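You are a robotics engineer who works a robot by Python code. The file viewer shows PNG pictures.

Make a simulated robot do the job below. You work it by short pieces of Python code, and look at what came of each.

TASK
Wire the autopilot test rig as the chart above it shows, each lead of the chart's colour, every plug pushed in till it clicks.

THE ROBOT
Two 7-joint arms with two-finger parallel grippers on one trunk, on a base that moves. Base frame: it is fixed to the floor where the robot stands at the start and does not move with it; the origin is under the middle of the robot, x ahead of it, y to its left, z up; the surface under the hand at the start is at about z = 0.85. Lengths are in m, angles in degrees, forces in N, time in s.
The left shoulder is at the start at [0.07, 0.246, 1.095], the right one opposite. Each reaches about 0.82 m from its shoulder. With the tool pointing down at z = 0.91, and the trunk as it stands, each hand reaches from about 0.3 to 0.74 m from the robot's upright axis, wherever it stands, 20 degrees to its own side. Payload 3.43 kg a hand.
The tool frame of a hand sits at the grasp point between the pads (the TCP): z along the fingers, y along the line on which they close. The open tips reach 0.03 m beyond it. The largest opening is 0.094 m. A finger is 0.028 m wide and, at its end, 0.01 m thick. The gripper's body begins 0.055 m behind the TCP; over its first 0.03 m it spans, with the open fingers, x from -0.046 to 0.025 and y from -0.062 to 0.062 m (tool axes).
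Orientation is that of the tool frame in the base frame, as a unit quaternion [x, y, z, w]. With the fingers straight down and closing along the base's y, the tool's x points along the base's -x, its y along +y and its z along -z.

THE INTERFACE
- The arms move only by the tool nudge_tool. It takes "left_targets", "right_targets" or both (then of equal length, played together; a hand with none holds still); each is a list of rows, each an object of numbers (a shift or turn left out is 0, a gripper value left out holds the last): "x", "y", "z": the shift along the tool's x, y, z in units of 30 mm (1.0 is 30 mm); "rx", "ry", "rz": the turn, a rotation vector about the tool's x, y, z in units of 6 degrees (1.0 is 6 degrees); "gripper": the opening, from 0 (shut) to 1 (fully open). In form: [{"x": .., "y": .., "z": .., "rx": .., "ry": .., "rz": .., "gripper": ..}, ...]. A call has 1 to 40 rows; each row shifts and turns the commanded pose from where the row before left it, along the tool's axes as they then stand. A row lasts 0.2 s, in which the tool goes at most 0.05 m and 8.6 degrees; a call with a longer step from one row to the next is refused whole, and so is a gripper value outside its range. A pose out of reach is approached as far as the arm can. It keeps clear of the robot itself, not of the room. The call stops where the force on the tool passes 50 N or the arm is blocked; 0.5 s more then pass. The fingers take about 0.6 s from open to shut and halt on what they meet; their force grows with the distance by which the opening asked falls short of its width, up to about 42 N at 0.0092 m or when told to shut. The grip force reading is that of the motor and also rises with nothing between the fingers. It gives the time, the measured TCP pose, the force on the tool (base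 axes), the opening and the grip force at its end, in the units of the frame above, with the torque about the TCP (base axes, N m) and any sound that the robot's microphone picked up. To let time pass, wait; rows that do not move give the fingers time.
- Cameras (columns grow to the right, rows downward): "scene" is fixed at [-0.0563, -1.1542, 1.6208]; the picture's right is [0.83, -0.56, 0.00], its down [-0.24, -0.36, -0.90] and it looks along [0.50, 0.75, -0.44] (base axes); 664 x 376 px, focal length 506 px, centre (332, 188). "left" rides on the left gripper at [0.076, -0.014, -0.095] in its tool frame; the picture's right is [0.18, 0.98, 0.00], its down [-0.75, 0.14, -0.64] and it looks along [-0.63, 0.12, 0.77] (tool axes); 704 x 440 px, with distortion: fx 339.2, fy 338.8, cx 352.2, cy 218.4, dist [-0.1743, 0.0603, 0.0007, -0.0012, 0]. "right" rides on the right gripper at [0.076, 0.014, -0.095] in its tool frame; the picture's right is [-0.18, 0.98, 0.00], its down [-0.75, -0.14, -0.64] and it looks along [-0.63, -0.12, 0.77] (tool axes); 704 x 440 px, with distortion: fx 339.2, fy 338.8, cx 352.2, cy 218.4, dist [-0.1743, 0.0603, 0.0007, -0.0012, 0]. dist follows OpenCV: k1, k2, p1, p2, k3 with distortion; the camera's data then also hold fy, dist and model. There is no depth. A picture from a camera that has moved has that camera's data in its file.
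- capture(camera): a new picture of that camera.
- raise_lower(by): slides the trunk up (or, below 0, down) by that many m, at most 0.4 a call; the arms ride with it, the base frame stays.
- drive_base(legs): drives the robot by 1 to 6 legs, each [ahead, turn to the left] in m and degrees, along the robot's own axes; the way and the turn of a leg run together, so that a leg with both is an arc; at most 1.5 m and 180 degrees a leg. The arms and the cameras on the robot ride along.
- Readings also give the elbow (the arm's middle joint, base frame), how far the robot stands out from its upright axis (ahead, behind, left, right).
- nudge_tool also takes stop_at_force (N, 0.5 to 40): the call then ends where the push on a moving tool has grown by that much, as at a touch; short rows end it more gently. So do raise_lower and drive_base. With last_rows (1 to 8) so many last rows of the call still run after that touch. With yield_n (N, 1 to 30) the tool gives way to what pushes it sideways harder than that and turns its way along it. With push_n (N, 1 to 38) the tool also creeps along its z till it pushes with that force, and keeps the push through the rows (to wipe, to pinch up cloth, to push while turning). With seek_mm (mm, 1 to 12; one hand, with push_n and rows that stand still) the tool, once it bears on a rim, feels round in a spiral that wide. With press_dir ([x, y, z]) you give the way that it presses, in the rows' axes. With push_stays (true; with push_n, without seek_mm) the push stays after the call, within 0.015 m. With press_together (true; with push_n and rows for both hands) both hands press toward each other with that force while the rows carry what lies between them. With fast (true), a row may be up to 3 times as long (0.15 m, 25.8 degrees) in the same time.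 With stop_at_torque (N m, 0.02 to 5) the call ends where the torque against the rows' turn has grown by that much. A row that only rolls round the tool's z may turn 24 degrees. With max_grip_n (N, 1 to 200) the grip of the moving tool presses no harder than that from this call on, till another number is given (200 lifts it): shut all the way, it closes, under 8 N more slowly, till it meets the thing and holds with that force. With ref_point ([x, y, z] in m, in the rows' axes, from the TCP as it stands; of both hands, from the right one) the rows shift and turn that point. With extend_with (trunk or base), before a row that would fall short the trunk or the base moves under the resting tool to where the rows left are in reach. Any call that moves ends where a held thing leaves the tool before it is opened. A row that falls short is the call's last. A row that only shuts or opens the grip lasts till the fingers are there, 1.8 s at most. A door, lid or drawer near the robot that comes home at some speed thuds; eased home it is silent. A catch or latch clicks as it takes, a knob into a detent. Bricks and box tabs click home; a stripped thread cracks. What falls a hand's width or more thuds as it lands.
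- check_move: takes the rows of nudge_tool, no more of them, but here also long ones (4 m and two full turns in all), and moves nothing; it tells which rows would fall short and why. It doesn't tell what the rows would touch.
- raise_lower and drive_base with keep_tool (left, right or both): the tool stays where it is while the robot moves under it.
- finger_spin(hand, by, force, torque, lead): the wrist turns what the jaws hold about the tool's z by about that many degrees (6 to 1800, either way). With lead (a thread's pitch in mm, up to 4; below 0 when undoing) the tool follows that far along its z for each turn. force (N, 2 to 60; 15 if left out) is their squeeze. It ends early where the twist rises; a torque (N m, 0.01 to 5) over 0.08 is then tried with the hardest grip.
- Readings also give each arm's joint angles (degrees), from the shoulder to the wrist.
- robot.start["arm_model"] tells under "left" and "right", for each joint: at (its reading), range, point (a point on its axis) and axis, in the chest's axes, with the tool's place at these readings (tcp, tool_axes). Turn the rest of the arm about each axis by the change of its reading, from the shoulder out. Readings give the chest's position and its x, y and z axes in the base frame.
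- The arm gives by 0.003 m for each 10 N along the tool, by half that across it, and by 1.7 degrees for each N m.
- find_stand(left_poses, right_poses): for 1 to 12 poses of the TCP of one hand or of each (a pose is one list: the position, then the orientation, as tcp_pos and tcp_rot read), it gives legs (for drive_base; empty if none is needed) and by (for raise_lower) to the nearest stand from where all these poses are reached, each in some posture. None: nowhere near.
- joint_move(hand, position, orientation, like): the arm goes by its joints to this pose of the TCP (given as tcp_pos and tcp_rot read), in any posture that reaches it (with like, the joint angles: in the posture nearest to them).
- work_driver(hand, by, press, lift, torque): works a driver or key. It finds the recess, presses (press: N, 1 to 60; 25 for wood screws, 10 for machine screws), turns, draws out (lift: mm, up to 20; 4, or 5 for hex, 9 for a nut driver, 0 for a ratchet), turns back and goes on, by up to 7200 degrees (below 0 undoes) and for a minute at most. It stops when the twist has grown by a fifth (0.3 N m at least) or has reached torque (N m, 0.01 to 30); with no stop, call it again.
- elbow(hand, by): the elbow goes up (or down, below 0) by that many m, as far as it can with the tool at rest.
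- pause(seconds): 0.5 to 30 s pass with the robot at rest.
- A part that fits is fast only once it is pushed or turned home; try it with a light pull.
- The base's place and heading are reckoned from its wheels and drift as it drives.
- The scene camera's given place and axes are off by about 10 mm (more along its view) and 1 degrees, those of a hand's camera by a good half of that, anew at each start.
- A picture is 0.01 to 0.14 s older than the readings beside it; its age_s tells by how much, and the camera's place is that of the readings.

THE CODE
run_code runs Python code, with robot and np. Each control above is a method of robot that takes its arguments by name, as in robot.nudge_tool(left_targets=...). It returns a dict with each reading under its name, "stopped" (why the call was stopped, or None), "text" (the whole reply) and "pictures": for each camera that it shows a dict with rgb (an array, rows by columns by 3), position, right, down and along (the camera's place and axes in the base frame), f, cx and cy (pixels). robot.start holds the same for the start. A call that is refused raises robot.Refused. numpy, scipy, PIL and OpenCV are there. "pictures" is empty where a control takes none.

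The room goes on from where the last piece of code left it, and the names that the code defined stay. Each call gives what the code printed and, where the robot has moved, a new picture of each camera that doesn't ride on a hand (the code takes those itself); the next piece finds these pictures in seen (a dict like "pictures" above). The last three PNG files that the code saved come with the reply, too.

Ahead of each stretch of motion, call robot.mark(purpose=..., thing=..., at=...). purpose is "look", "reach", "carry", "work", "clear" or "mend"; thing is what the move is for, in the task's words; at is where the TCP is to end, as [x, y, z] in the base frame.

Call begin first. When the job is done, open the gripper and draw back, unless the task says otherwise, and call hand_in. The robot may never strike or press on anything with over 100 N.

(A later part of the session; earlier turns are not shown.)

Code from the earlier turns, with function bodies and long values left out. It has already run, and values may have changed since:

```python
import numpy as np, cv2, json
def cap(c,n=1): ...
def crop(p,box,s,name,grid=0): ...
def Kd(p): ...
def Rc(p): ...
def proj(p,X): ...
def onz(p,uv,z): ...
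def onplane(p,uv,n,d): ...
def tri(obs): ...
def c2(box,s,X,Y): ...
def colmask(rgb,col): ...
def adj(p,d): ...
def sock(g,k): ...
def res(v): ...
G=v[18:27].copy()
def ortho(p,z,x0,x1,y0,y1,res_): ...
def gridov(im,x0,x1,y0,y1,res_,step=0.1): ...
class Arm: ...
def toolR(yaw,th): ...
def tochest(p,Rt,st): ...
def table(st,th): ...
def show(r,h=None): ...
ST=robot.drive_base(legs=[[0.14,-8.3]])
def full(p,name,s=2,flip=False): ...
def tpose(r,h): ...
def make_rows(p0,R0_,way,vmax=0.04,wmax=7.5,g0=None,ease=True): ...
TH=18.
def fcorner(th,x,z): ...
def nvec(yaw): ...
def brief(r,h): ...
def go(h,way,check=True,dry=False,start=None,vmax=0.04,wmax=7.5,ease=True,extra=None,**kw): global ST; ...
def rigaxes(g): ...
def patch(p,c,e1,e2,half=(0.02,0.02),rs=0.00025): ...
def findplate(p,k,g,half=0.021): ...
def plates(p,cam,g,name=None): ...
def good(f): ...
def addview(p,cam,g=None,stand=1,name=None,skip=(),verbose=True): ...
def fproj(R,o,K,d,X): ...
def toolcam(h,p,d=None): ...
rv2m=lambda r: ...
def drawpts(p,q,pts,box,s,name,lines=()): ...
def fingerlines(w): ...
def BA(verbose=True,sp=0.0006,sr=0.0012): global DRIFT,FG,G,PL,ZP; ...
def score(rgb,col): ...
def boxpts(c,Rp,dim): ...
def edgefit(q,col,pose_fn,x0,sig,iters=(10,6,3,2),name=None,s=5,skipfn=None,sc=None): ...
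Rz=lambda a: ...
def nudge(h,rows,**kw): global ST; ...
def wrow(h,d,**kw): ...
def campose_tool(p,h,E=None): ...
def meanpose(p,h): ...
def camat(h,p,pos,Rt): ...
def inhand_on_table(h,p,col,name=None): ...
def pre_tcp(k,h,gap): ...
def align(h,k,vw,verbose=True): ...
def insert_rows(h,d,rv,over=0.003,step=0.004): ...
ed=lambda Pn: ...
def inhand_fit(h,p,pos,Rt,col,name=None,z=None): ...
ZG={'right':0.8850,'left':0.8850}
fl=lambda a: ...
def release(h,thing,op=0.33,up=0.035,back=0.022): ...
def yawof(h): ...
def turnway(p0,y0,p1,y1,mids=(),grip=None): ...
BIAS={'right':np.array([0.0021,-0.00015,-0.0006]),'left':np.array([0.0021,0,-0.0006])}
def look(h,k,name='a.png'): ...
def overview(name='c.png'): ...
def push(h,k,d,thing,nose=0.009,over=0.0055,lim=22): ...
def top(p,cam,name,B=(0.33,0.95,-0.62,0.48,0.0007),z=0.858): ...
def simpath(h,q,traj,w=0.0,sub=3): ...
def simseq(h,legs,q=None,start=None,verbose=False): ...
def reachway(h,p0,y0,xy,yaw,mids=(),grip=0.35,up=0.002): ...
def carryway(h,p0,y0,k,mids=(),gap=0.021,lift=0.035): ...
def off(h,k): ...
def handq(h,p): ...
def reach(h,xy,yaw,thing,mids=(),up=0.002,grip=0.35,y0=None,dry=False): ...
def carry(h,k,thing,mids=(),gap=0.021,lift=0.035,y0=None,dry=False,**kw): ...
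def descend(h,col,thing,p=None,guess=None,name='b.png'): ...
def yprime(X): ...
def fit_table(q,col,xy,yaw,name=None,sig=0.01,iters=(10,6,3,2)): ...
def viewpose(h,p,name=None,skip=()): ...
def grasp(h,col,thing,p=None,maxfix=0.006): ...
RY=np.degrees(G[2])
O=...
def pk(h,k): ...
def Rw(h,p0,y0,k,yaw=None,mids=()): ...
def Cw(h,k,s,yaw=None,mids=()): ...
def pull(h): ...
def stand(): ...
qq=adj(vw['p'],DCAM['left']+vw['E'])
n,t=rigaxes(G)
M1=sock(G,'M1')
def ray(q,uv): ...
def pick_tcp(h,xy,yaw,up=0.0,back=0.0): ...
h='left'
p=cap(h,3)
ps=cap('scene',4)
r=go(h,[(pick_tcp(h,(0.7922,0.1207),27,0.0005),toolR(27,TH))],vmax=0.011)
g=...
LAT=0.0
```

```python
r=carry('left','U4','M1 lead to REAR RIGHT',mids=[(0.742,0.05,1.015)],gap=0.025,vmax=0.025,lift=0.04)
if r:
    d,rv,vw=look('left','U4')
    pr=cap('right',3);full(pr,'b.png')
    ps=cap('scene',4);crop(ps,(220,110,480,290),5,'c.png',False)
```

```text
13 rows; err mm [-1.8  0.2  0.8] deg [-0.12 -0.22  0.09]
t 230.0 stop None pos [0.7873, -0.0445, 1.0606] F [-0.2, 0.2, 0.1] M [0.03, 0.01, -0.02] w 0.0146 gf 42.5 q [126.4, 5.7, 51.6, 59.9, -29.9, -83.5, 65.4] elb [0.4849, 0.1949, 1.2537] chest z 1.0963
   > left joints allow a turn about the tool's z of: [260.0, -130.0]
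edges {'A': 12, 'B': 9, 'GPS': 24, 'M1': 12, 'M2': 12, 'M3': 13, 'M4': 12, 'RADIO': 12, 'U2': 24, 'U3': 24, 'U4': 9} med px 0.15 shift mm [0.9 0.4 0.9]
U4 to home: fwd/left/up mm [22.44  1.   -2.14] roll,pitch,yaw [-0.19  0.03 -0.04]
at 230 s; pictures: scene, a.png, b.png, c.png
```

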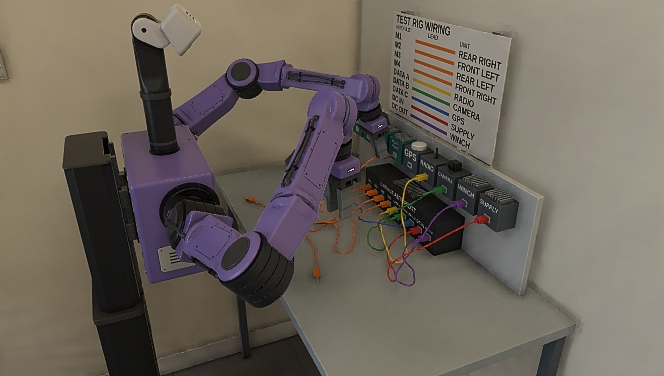

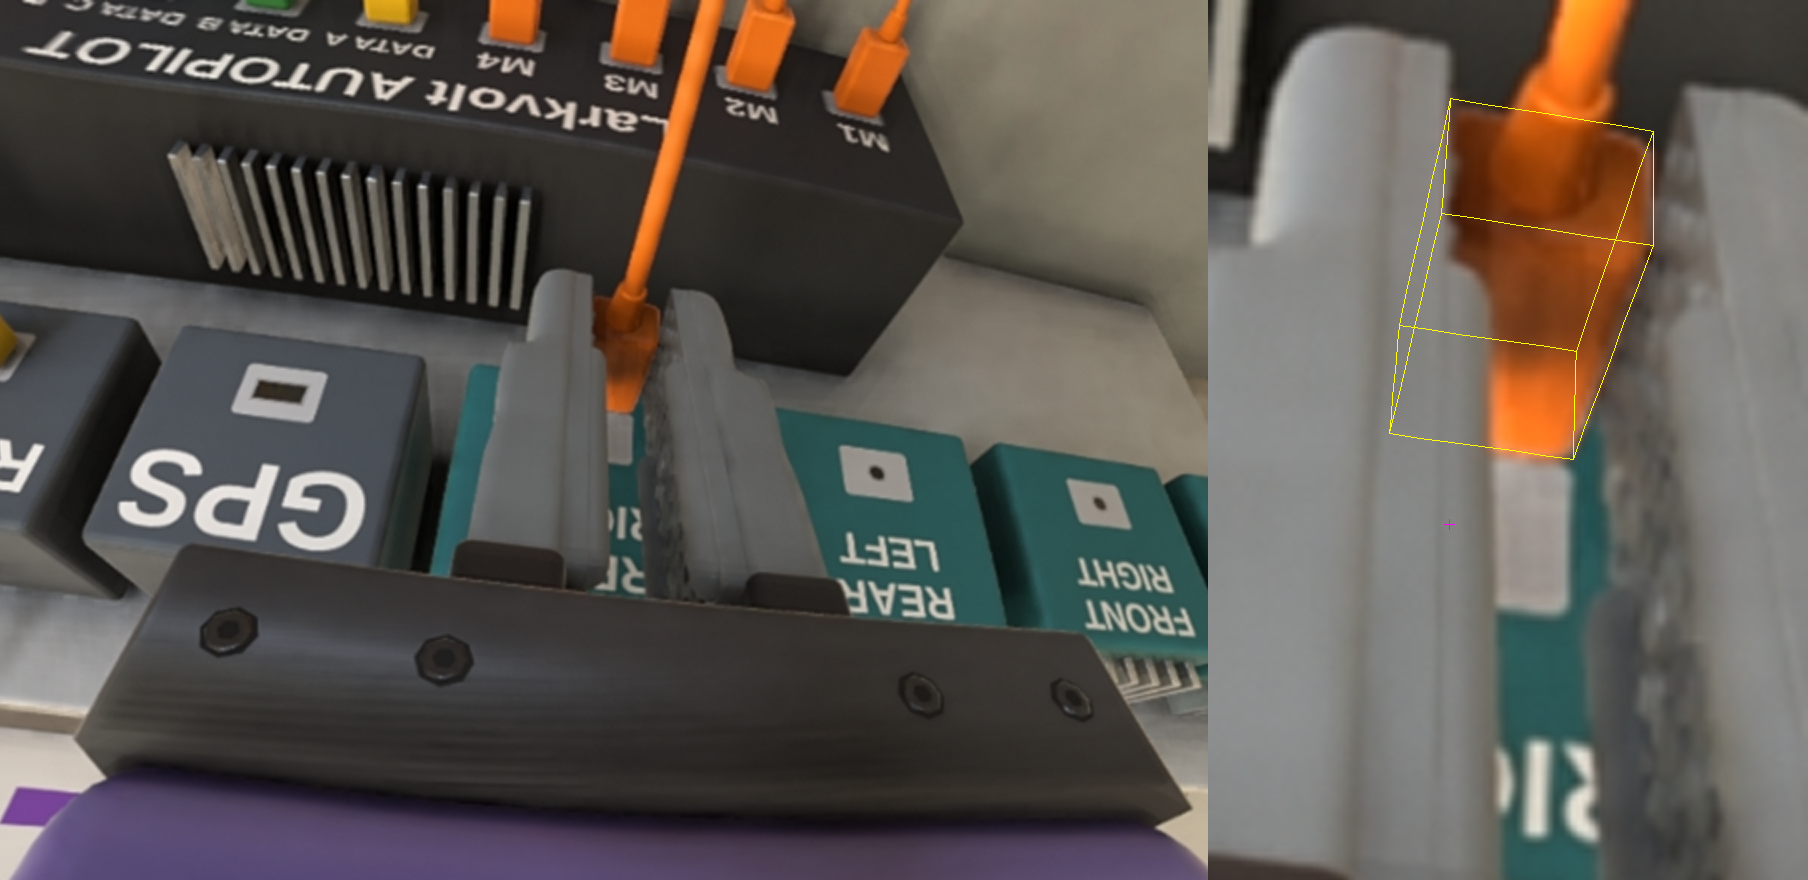

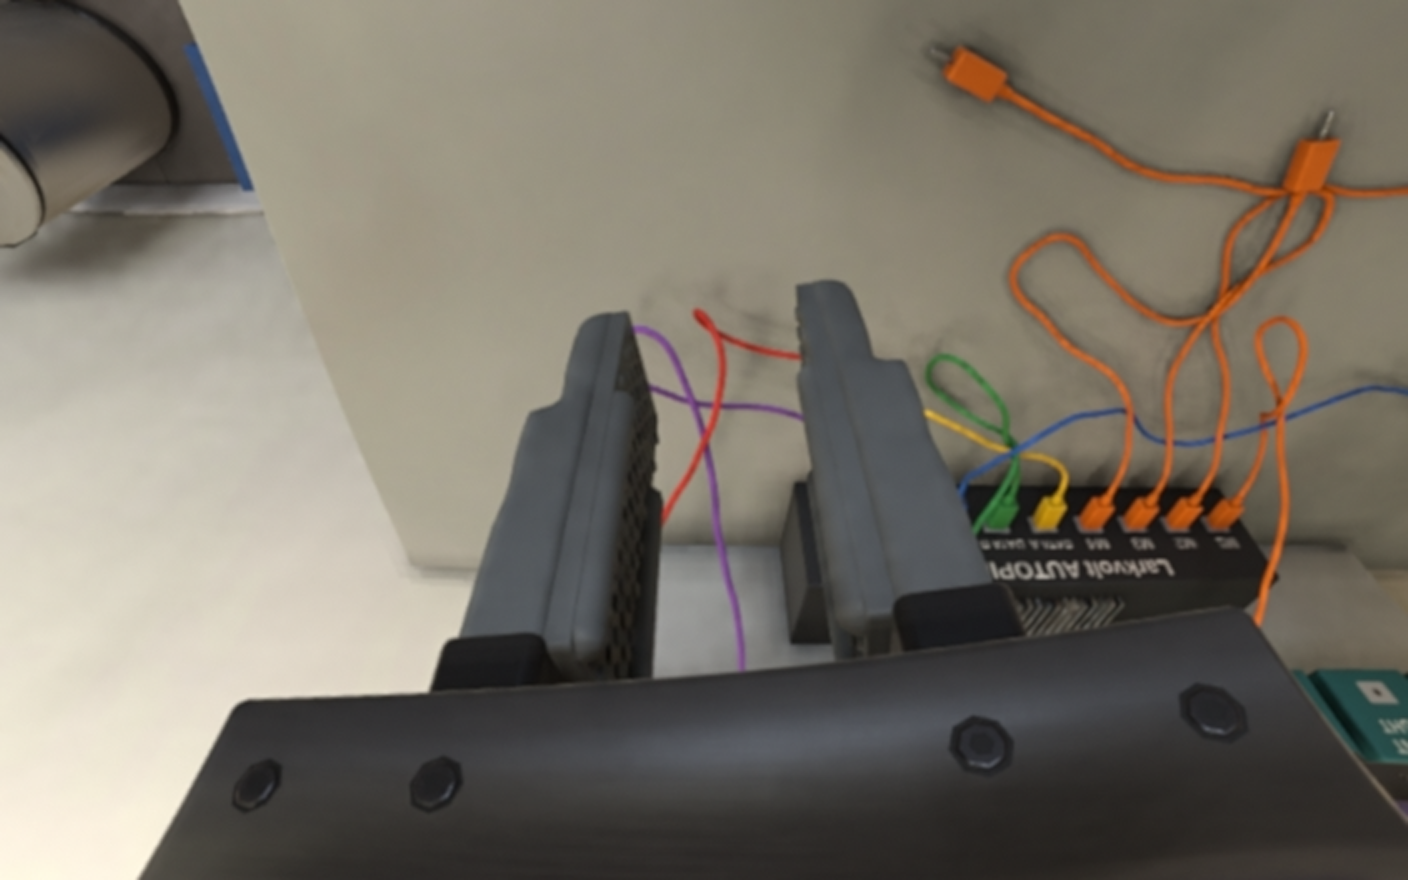

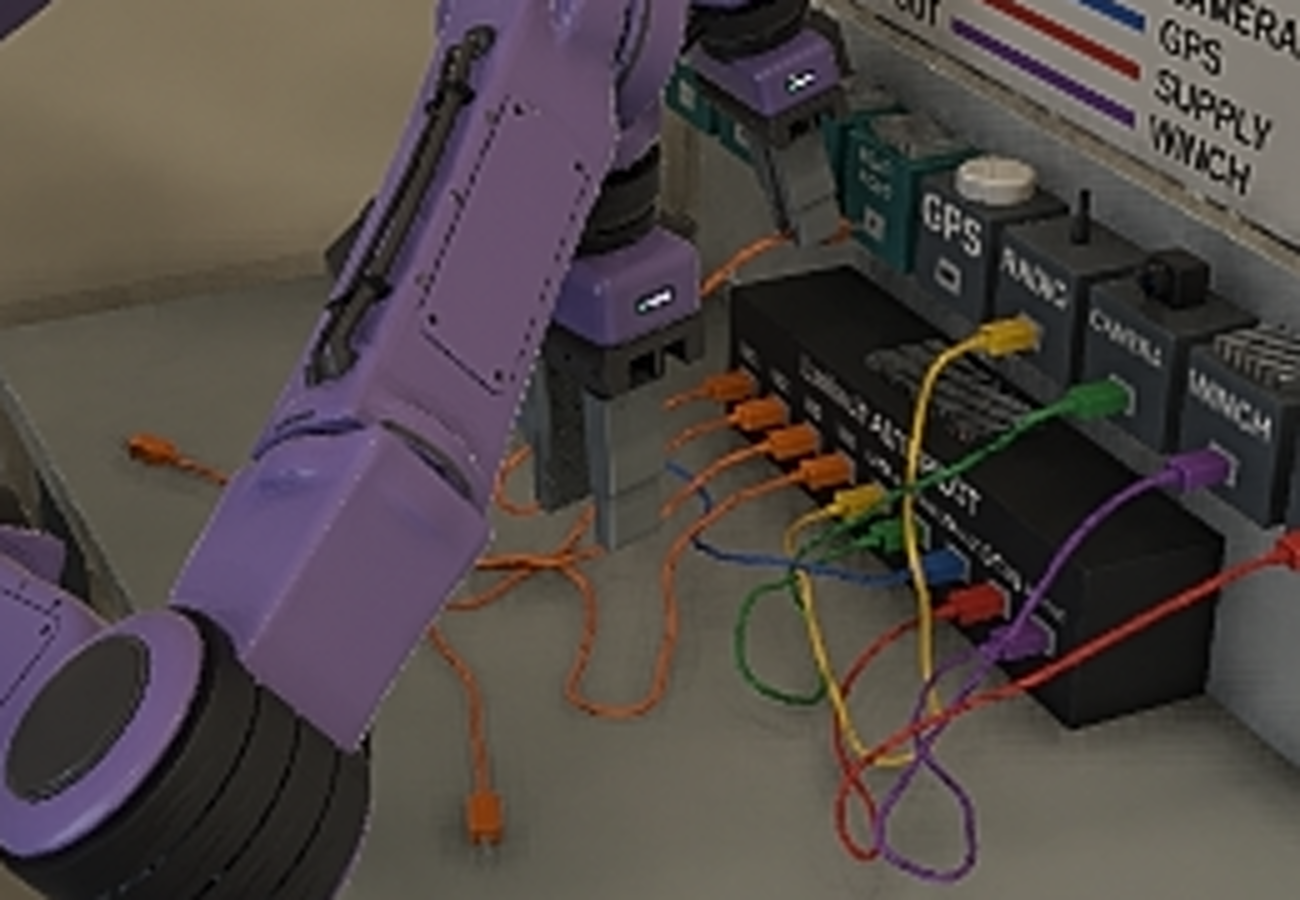

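```python
s=push('left','U4',d,'M1 lead into REAR RIGHT',nose=0.013)
print(s); d2,rv,vw=look('left','U4')
```

```text
t 233.1 stop None pos [0.8088, -0.0464, 1.0608] F [-12.6, 0.8, -0.5] M [0.05, 0.34, 0.05] w 0.0146 gf 42.2 q [121.4, 1.6, 51.8, 48.1, -27.3, -87.5, 61.6] elb [0.4972, 0.1729, 1.2307] chest z 1.0945
   > left joints allow a turn about the tool's z of: [250.0, -130.0]
   > heard: snap
moved mm [21.6  1.2  0.2] wanted [22.4  1.  -2.1]
t 234.0 stop None pos [0.8085, -0.048, 1.0605] F [1.0, -1.1, 1.3] M [-0.1, -0.14, 0.01] w 0.0146 gf 41.9 q [122.2, 3.4, 53.2, 51.7, -30.3, -86.1, 63.1] elb [0.4959, 0.1813, 1.236] chest z 1.0959
   > left joints allow a turn about the tool's z of: [250.0, -130.0]
pull N 1.1 gave mm 0.1
True
edges {'GPS': 24, 'M1': 7, 'M2': 9, 'M3': 6, 'RADIO': 6, 'U2': 24, 'U3': 24} med px 0.16 shift mm [ 0.5 -0.1  0.7]
U4 to home: fwd/left/up mm [ 1.46 -0.25 -1.37] roll,pitch,yaw [-0.2  -0.28 -0.11]
at 234 s; pictures: scene, a.png
```

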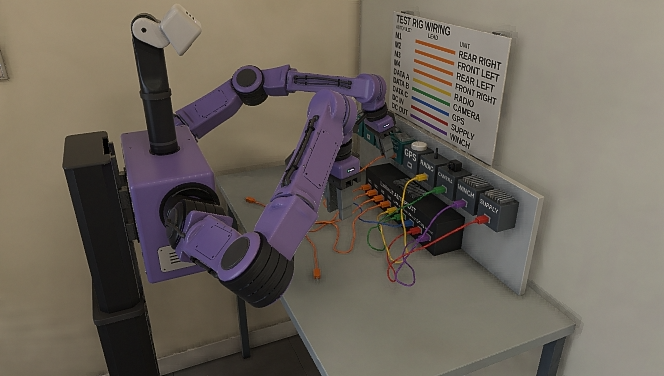

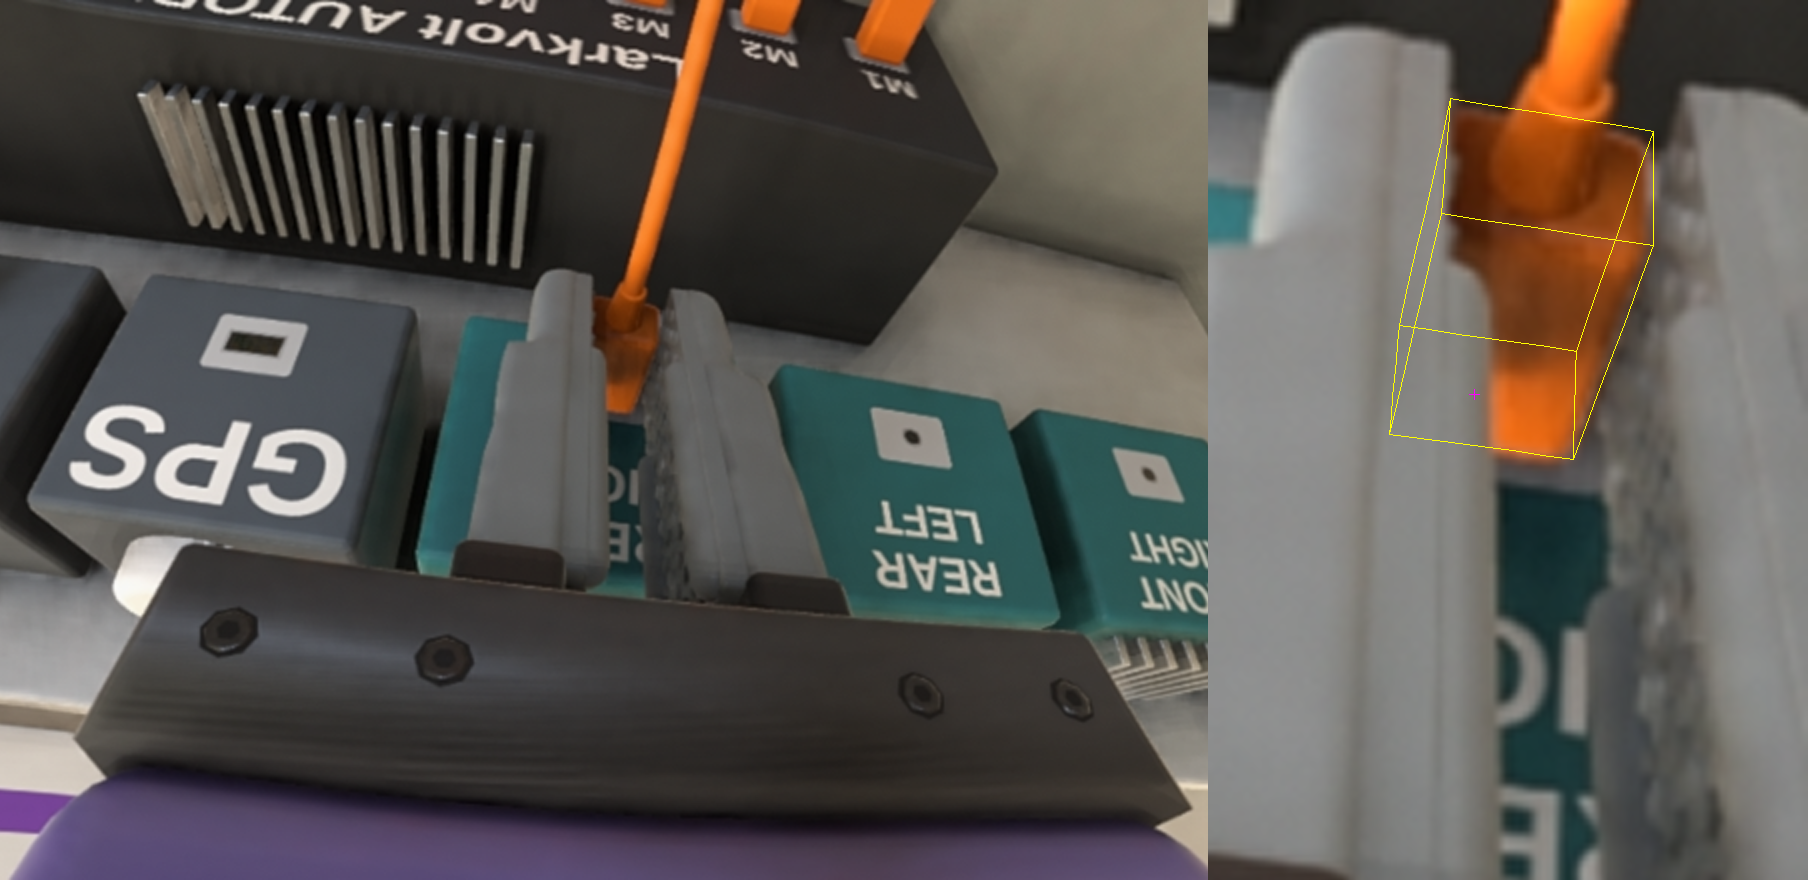

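```python
release('left','M1 lead at REAR RIGHT',up=0.03,back=0.025)
r=reach('left',(0.735,0.235),88,'free end of the blue lead',mids=[(0.745,0.11,1.06)],up=0.055,grip=0.42)
if r:
    p=cap(h,4);full(p,'a.png')
    q=top(p,h,'b.png',B=(0.58,0.90,0.10,0.42,0.0003))
```

```text
t 235.5 stop None pos [0.7834, -0.0421, 1.089] F [0.3, 0.3, -0.4] M [0.0, 0.01, 0.01] w 0.0306 gf 0.1 q [128.3, 6.1, 53.2, 58.9, -28.3, -87.2, 66.2] elb [0.4839, 0.195, 1.2598] chest z 1.0959
   > left joints allow a turn about the tool's z of: [260.0, -130.0]
14 rows; err mm [-0.2 -0.1  1.5] deg [-0.17  0.43 -0.15]
t 238.9 stop None pos [0.7342, 0.2179, 0.9415] F [-0.2, -0.3, -0.3] M [0.02, 0.0, -0.06] w 0.0388 gf 0.0 q [138.2, 14.8, 13.6, 86.5, -21.6, -75.6, 141.2] elb [0.4599, 0.2614, 1.2853] chest z 1.0961
   > left joints allow a turn about the tool's z of: [360.0, -60.0]
at 239 s; pictures: scene, a.png, b.png
```

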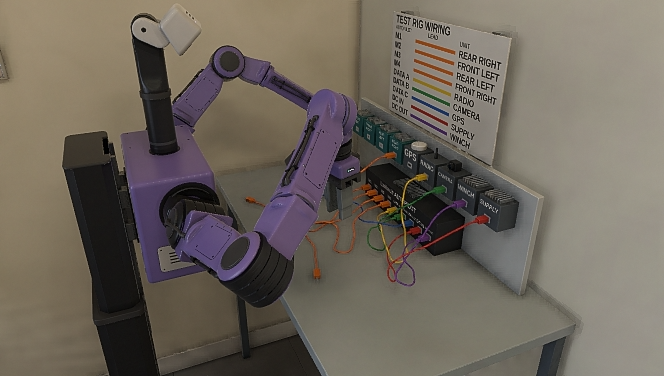

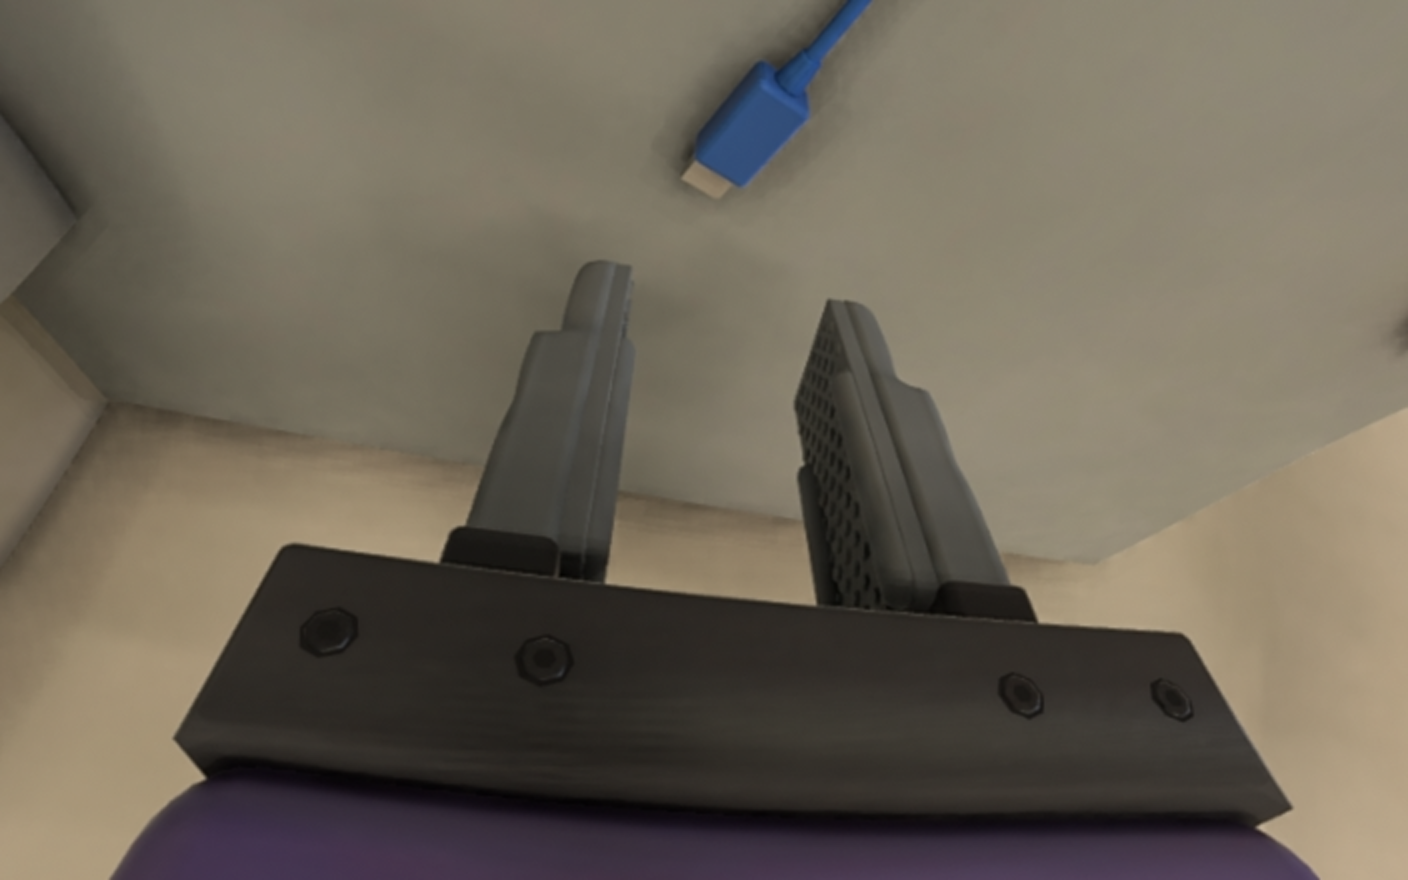

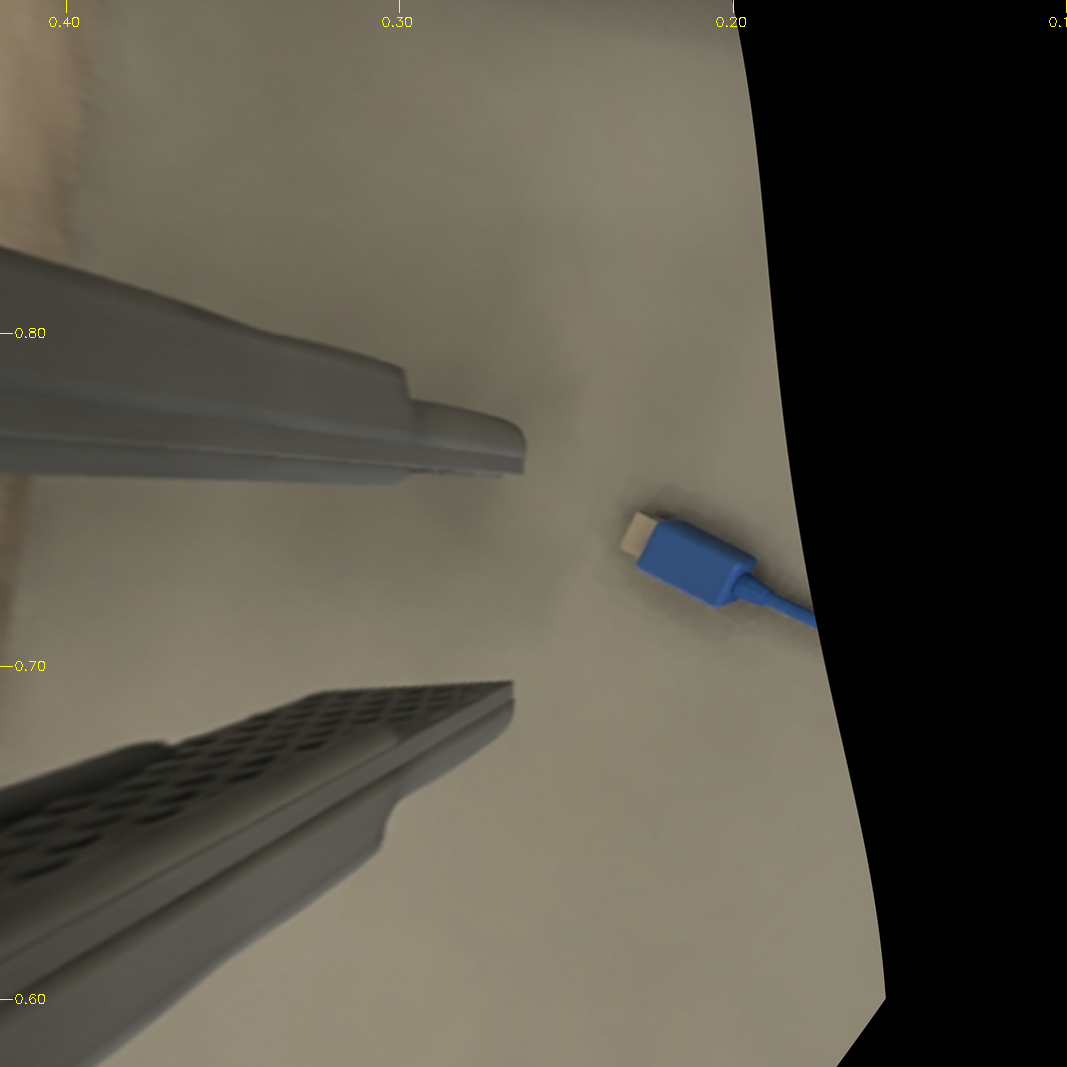

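```python
x,e,n_,im=fit_table(q,'blue',(0.7315,0.21),65,'c.png',iters=(6,3,2));print(x,e,n_)
if e<0.5 and n_>25:
    robot.mark(purpose='reach',thing='free end of the blue lead',at=fl(pick_tcp(h,x[:2],x[2])))
    r=go(h,[(pick_tcp(h,x[:2],x[2],0.02),toolR(x[2],TH),0.36),(pick_tcp(h,x[:2],x[2],0.0003),toolR(x[2],TH),0.36)],vmax=0.016)
    if r: g=grasp('left','blue','free end of the blue lead')
    if r and g is not None:
        full(g,'a.png');pr=cap('right',3);crop(pr,(440,60,704,330),4,'c.png',False)
```

```text
[ 0.7315  0.2096 62.7702] 0.07153378193131538 48
6 rows; err mm [ 1.2 -1.2 -1.5] deg [0.12 0.26 0.38]
t 240.8 stop None pos [0.7263, 0.1959, 0.8838] F [-0.8, 0.7, 0.1] M [0.02, 0.0, -0.02] w 0.0334 gf 0.0 q [135.2, 17.4, 16.9, 95.6, -40.3, -60.5, 126.8] elb [0.4669, 0.2734, 1.2715] chest z 1.0942
   > left joints allow a turn about the tool's z of: [320.0, -90.0]
plug [ 0.7305  0.2082 62.471 ] res 0.26 49 fix mm [-1.9 -0.4  1.2] dyaw -0.7
t 241.9 stop None pos [0.7237, 0.1963, 0.8847] F [0.4, 0.5, 1.1] M [0.0, -0.01, 0.01] w 0.0147 gf 42.2 q [135.7, 17.4, 16.7, 96.2, -40.4, -60.4, 127.0] elb [0.4658, 0.2734, 1.273] chest z 1.0942
   > left joints allow a turn about the tool's z of: [320.0, -90.0]
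in hand (fwd,left,up) mm [ 14.3   0.7 -25.6] rot [-0.19 -0.01 -0.33] L,W [26.  12.5] res 0.17 31
at 242 s; pictures: scene, b.png, a.png, c.png
```

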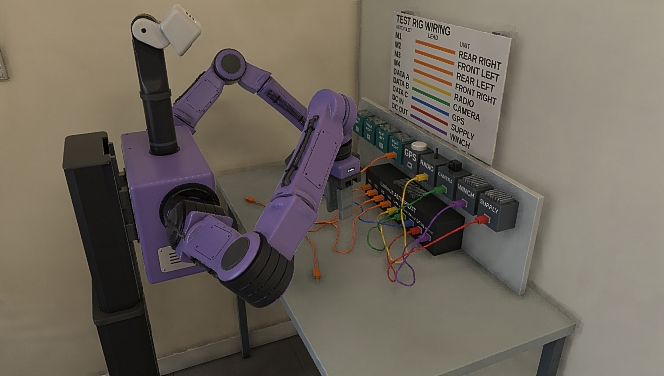

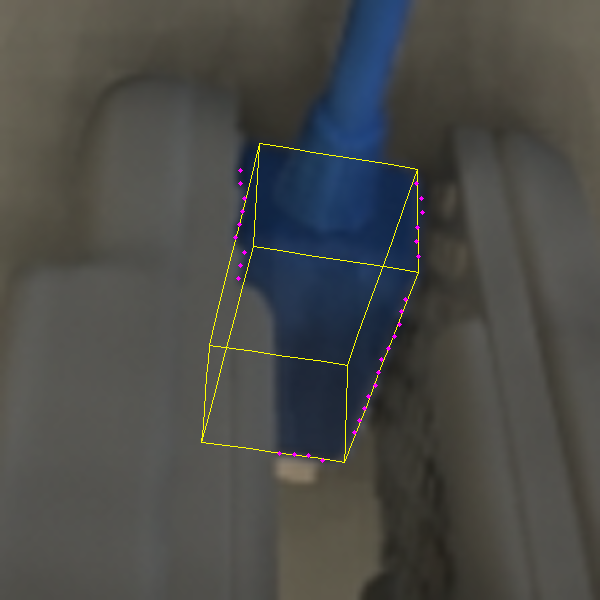

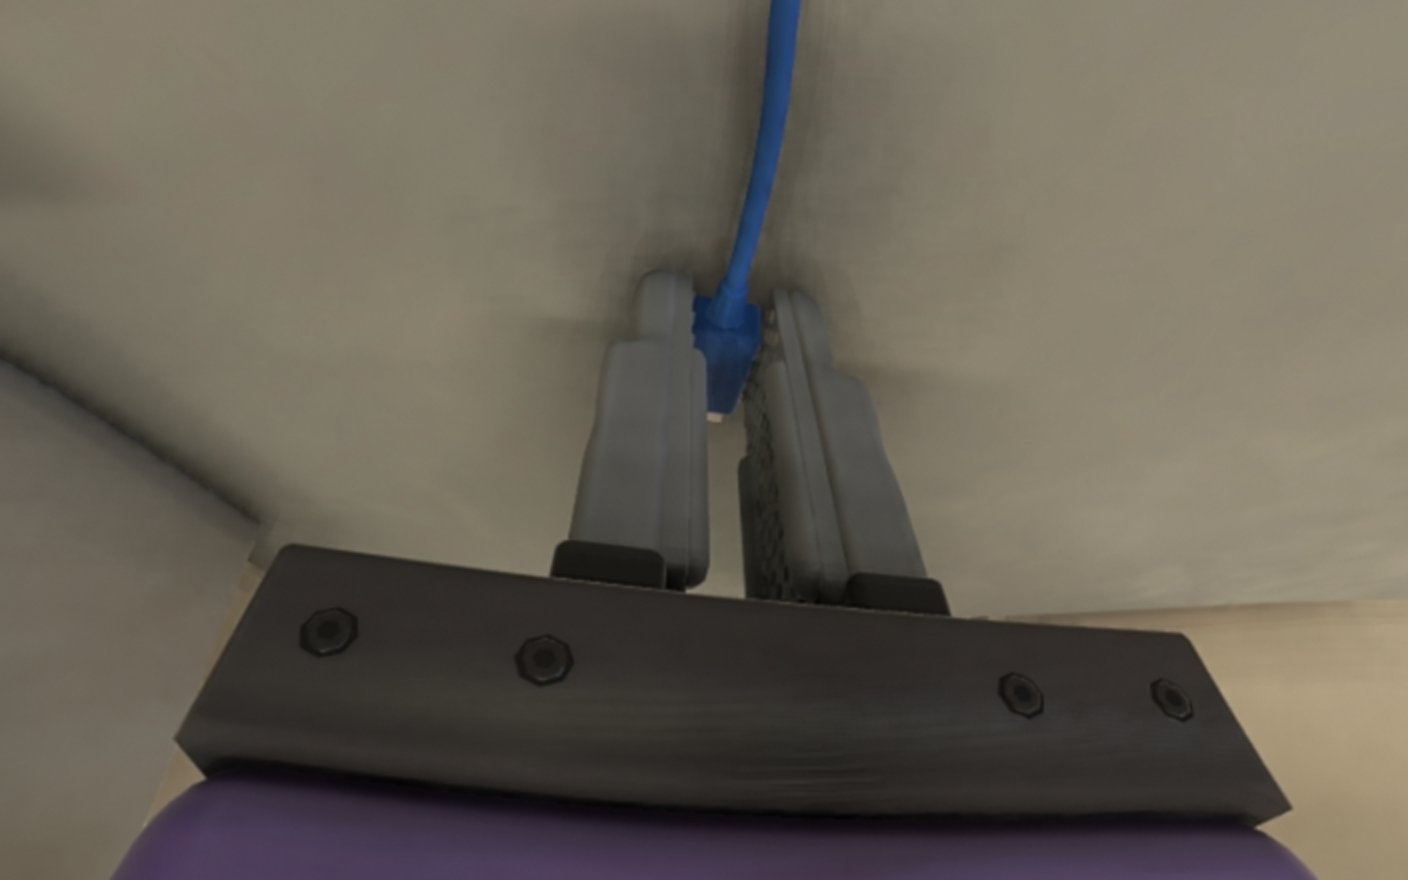

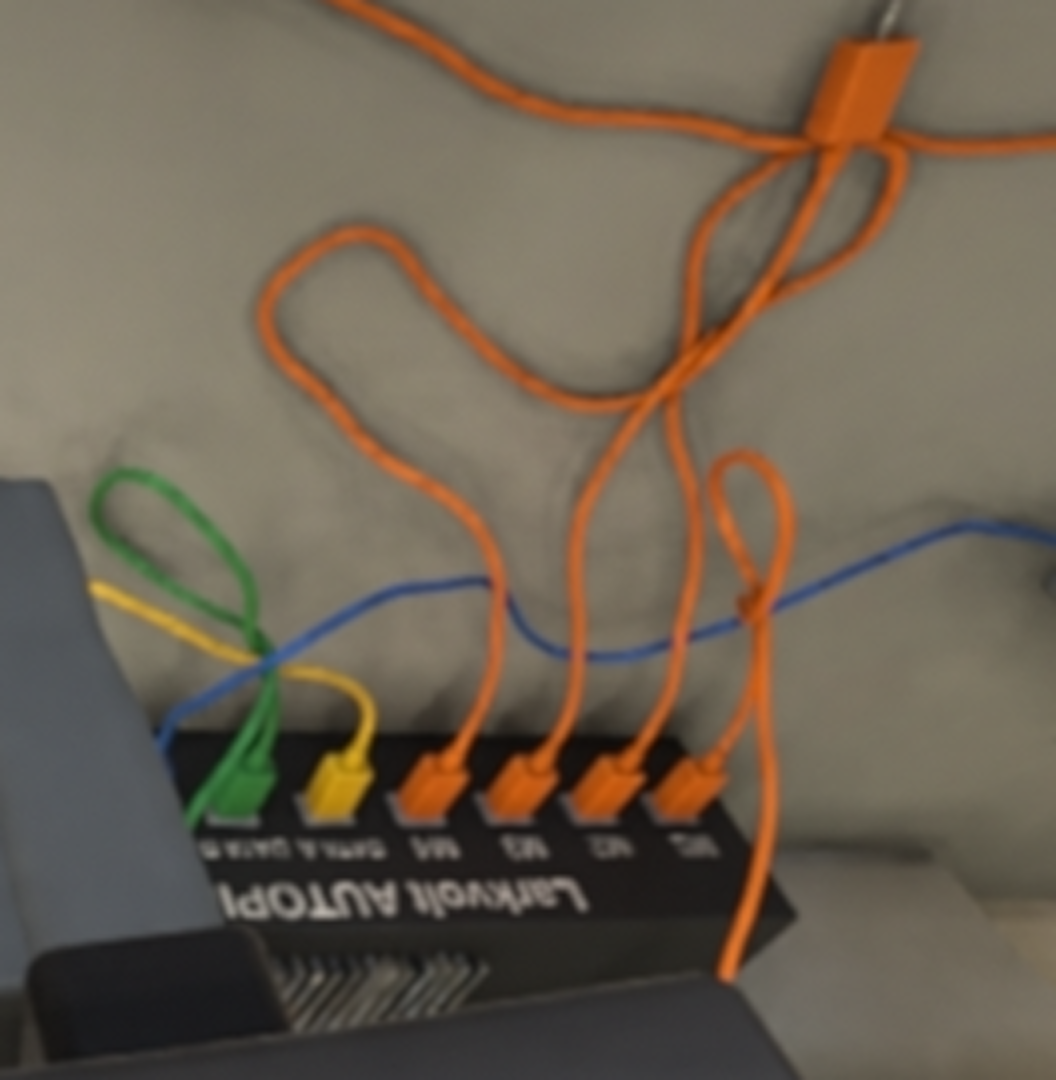

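```python
n,t=rigaxes(G);p0=tpose(ST,h)[0];y0=yawof(h)
tgt=pre_tcp('GPS',h,0.021)-t*BIAS[h][1]-[0,0,BIAS[h][2]]
robot.mark(purpose='carry',thing='blue lead to GPS',at=fl(tgt))
r=go(h,[(p0+[-0.003,-0.008,0.035],toolR(y0-4,TH)),((0.69,0.09,0.995),toolR(32,TH)),((0.685,-0.02,1.045),toolR(5,TH)),((0.708,-0.09,1.052),toolR(RY+2,TH))],vmax=0.028)
pr=cap('right',3);crop(pr,(440,60,704,330),4,'c.png',False)
ps=cap('scene',4);crop(ps,(300,110,480,290),6,'b.png',False)
print(tgt)
```

```text
14 rows; err mm [-3.3  1.3  1.6] deg [ 0.2  -0.46 -0.35]
t 245.3 stop None pos [0.7047, -0.0887, 1.0536] F [0.0, 0.0, -0.2] M [-0.01, 0.0, 0.01] w 0.0147 gf 42.1 q [134.3, 4.6, 53.0, 77.6, -32.3, -78.6, 80.2] elb [0.462, 0.192, 1.2844] chest z 1.0956
   > left joints allow a turn about the tool's z of: [280.0, -110.0]
[ 0.7812 -0.1283  1.0593]
at 245 s; pictures: scene, c.png, b.png
```

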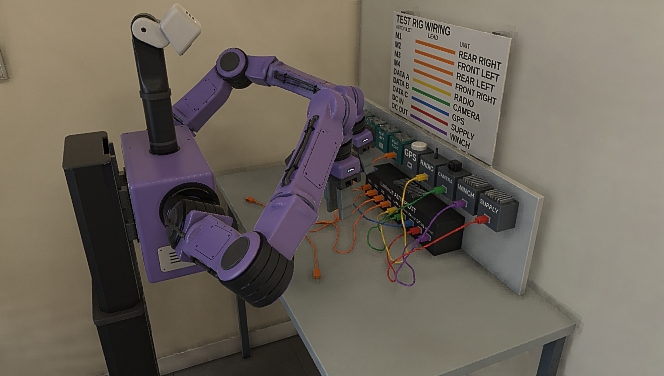

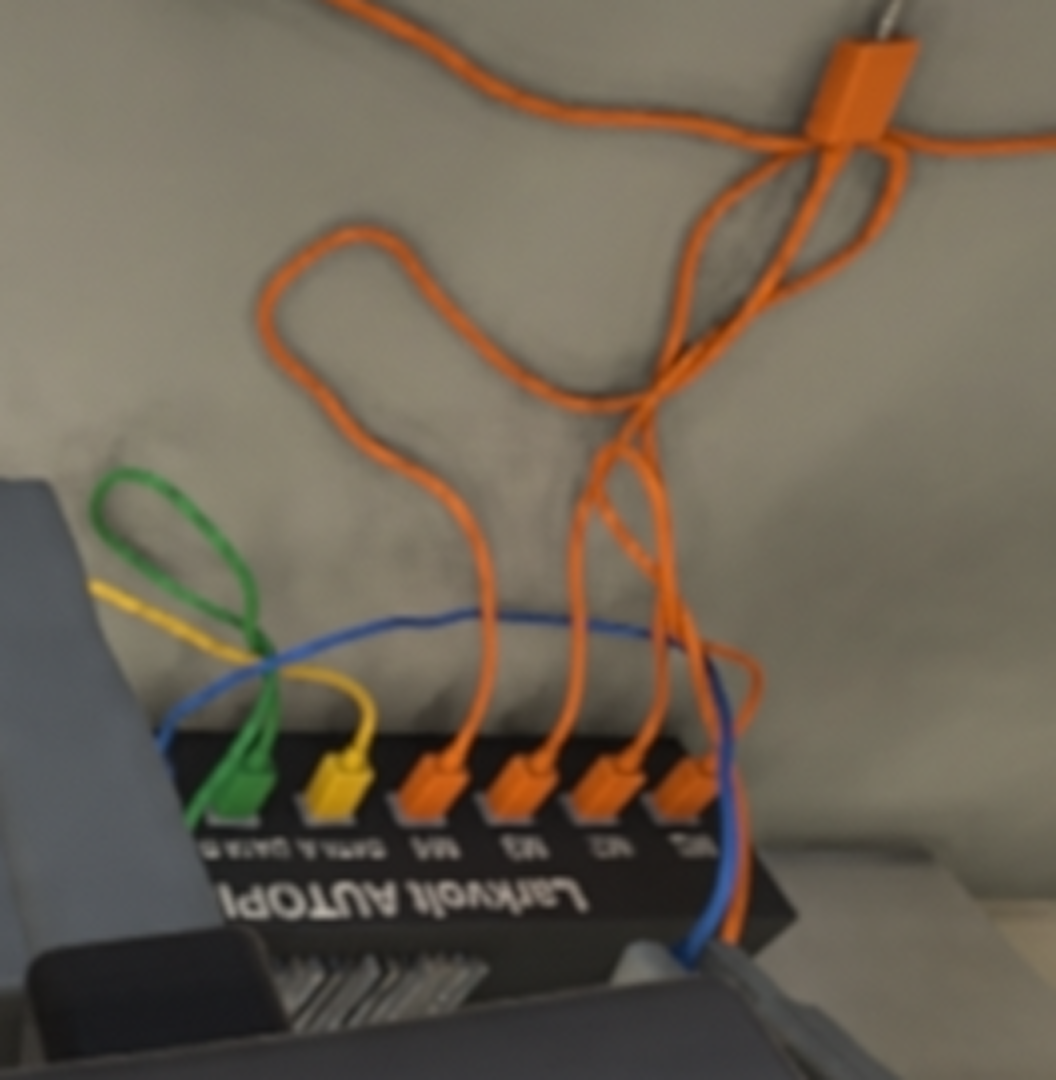

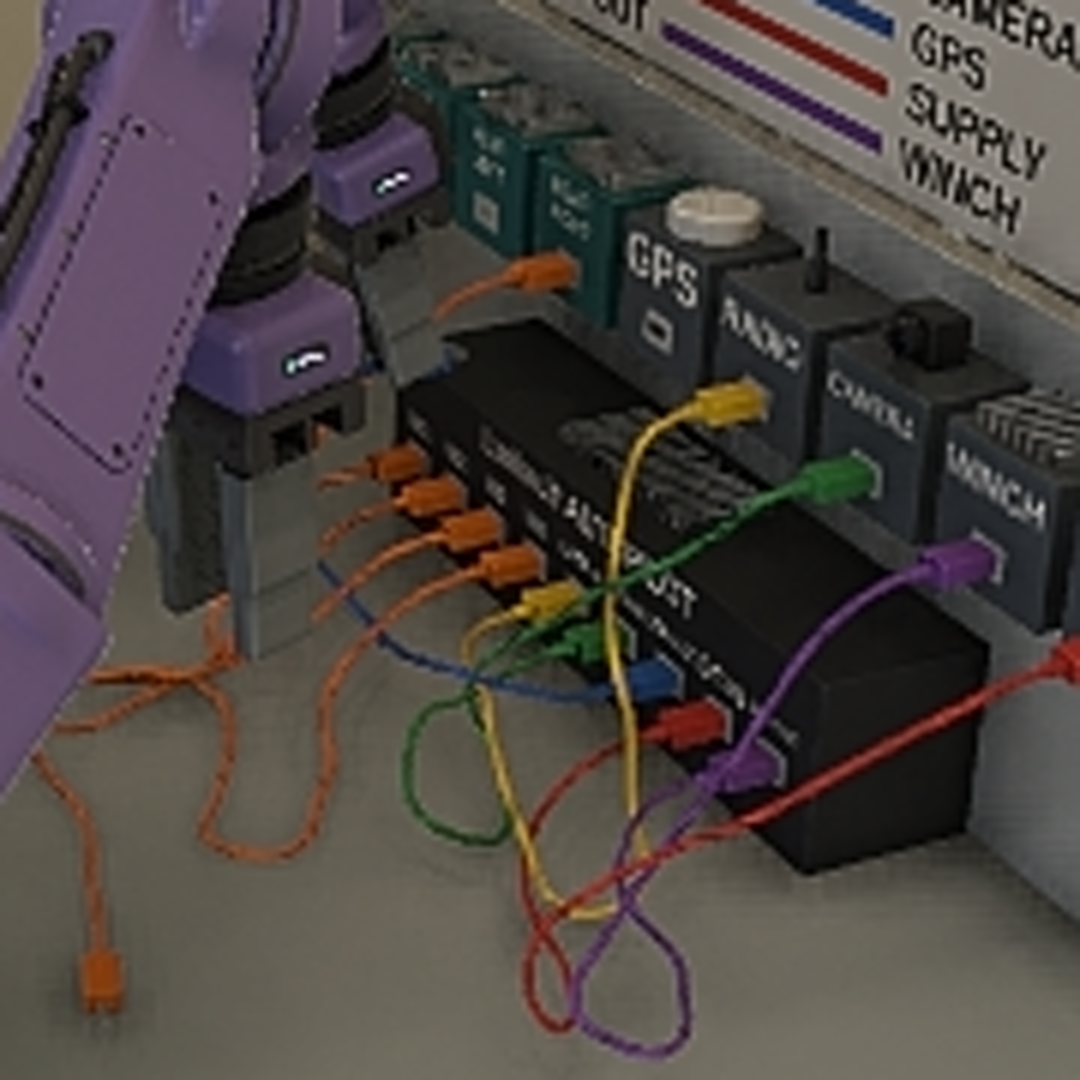

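```python
r=go(h,[(tgt-n*0.028+t*0.003,toolR(RY,TH)),(tgt,toolR(RY,TH))],vmax=0.02,stop_at_force=5)
d,rv,vw=look('left','GPS')
pr=cap('right',3);crop(pr,(440,60,704,330),4,'c.png',False)
```

```text
6 rows; err mm [-0.5 -1.4 -2.2] deg [-0.23  0.13  0.18]
t 249.3 stop None pos [0.7807, -0.1297, 1.0571] F [-1.1, 0.0, 0.4] M [-0.01, 0.01, 0.01] w 0.0147 gf 42.7 q [118.6, -10.2, 54.8, 38.8, -26.4, -91.5, 68.6] elb [0.4845, 0.1113, 1.2154] chest z 1.0938
   > left joints allow a turn about the tool's z of: [250.0, -110.0]
edges {'A': 15, 'B': 16, 'C': 14, 'CAMERA': 11, 'GPS': 9, 'M2': 12, 'M3': 13, 'M4': 7, 'RADIO': 11, 'U3': 24, 'U4': 15} med px 0.15 shift mm [ 0.3 -0.2  0.9]
GPS to home: fwd/left/up mm [17.84  1.57  0.7 ] roll,pitch,yaw [-0.23  0.18  0.18]
at 252 s; pictures: scene, a.png, c.png
```

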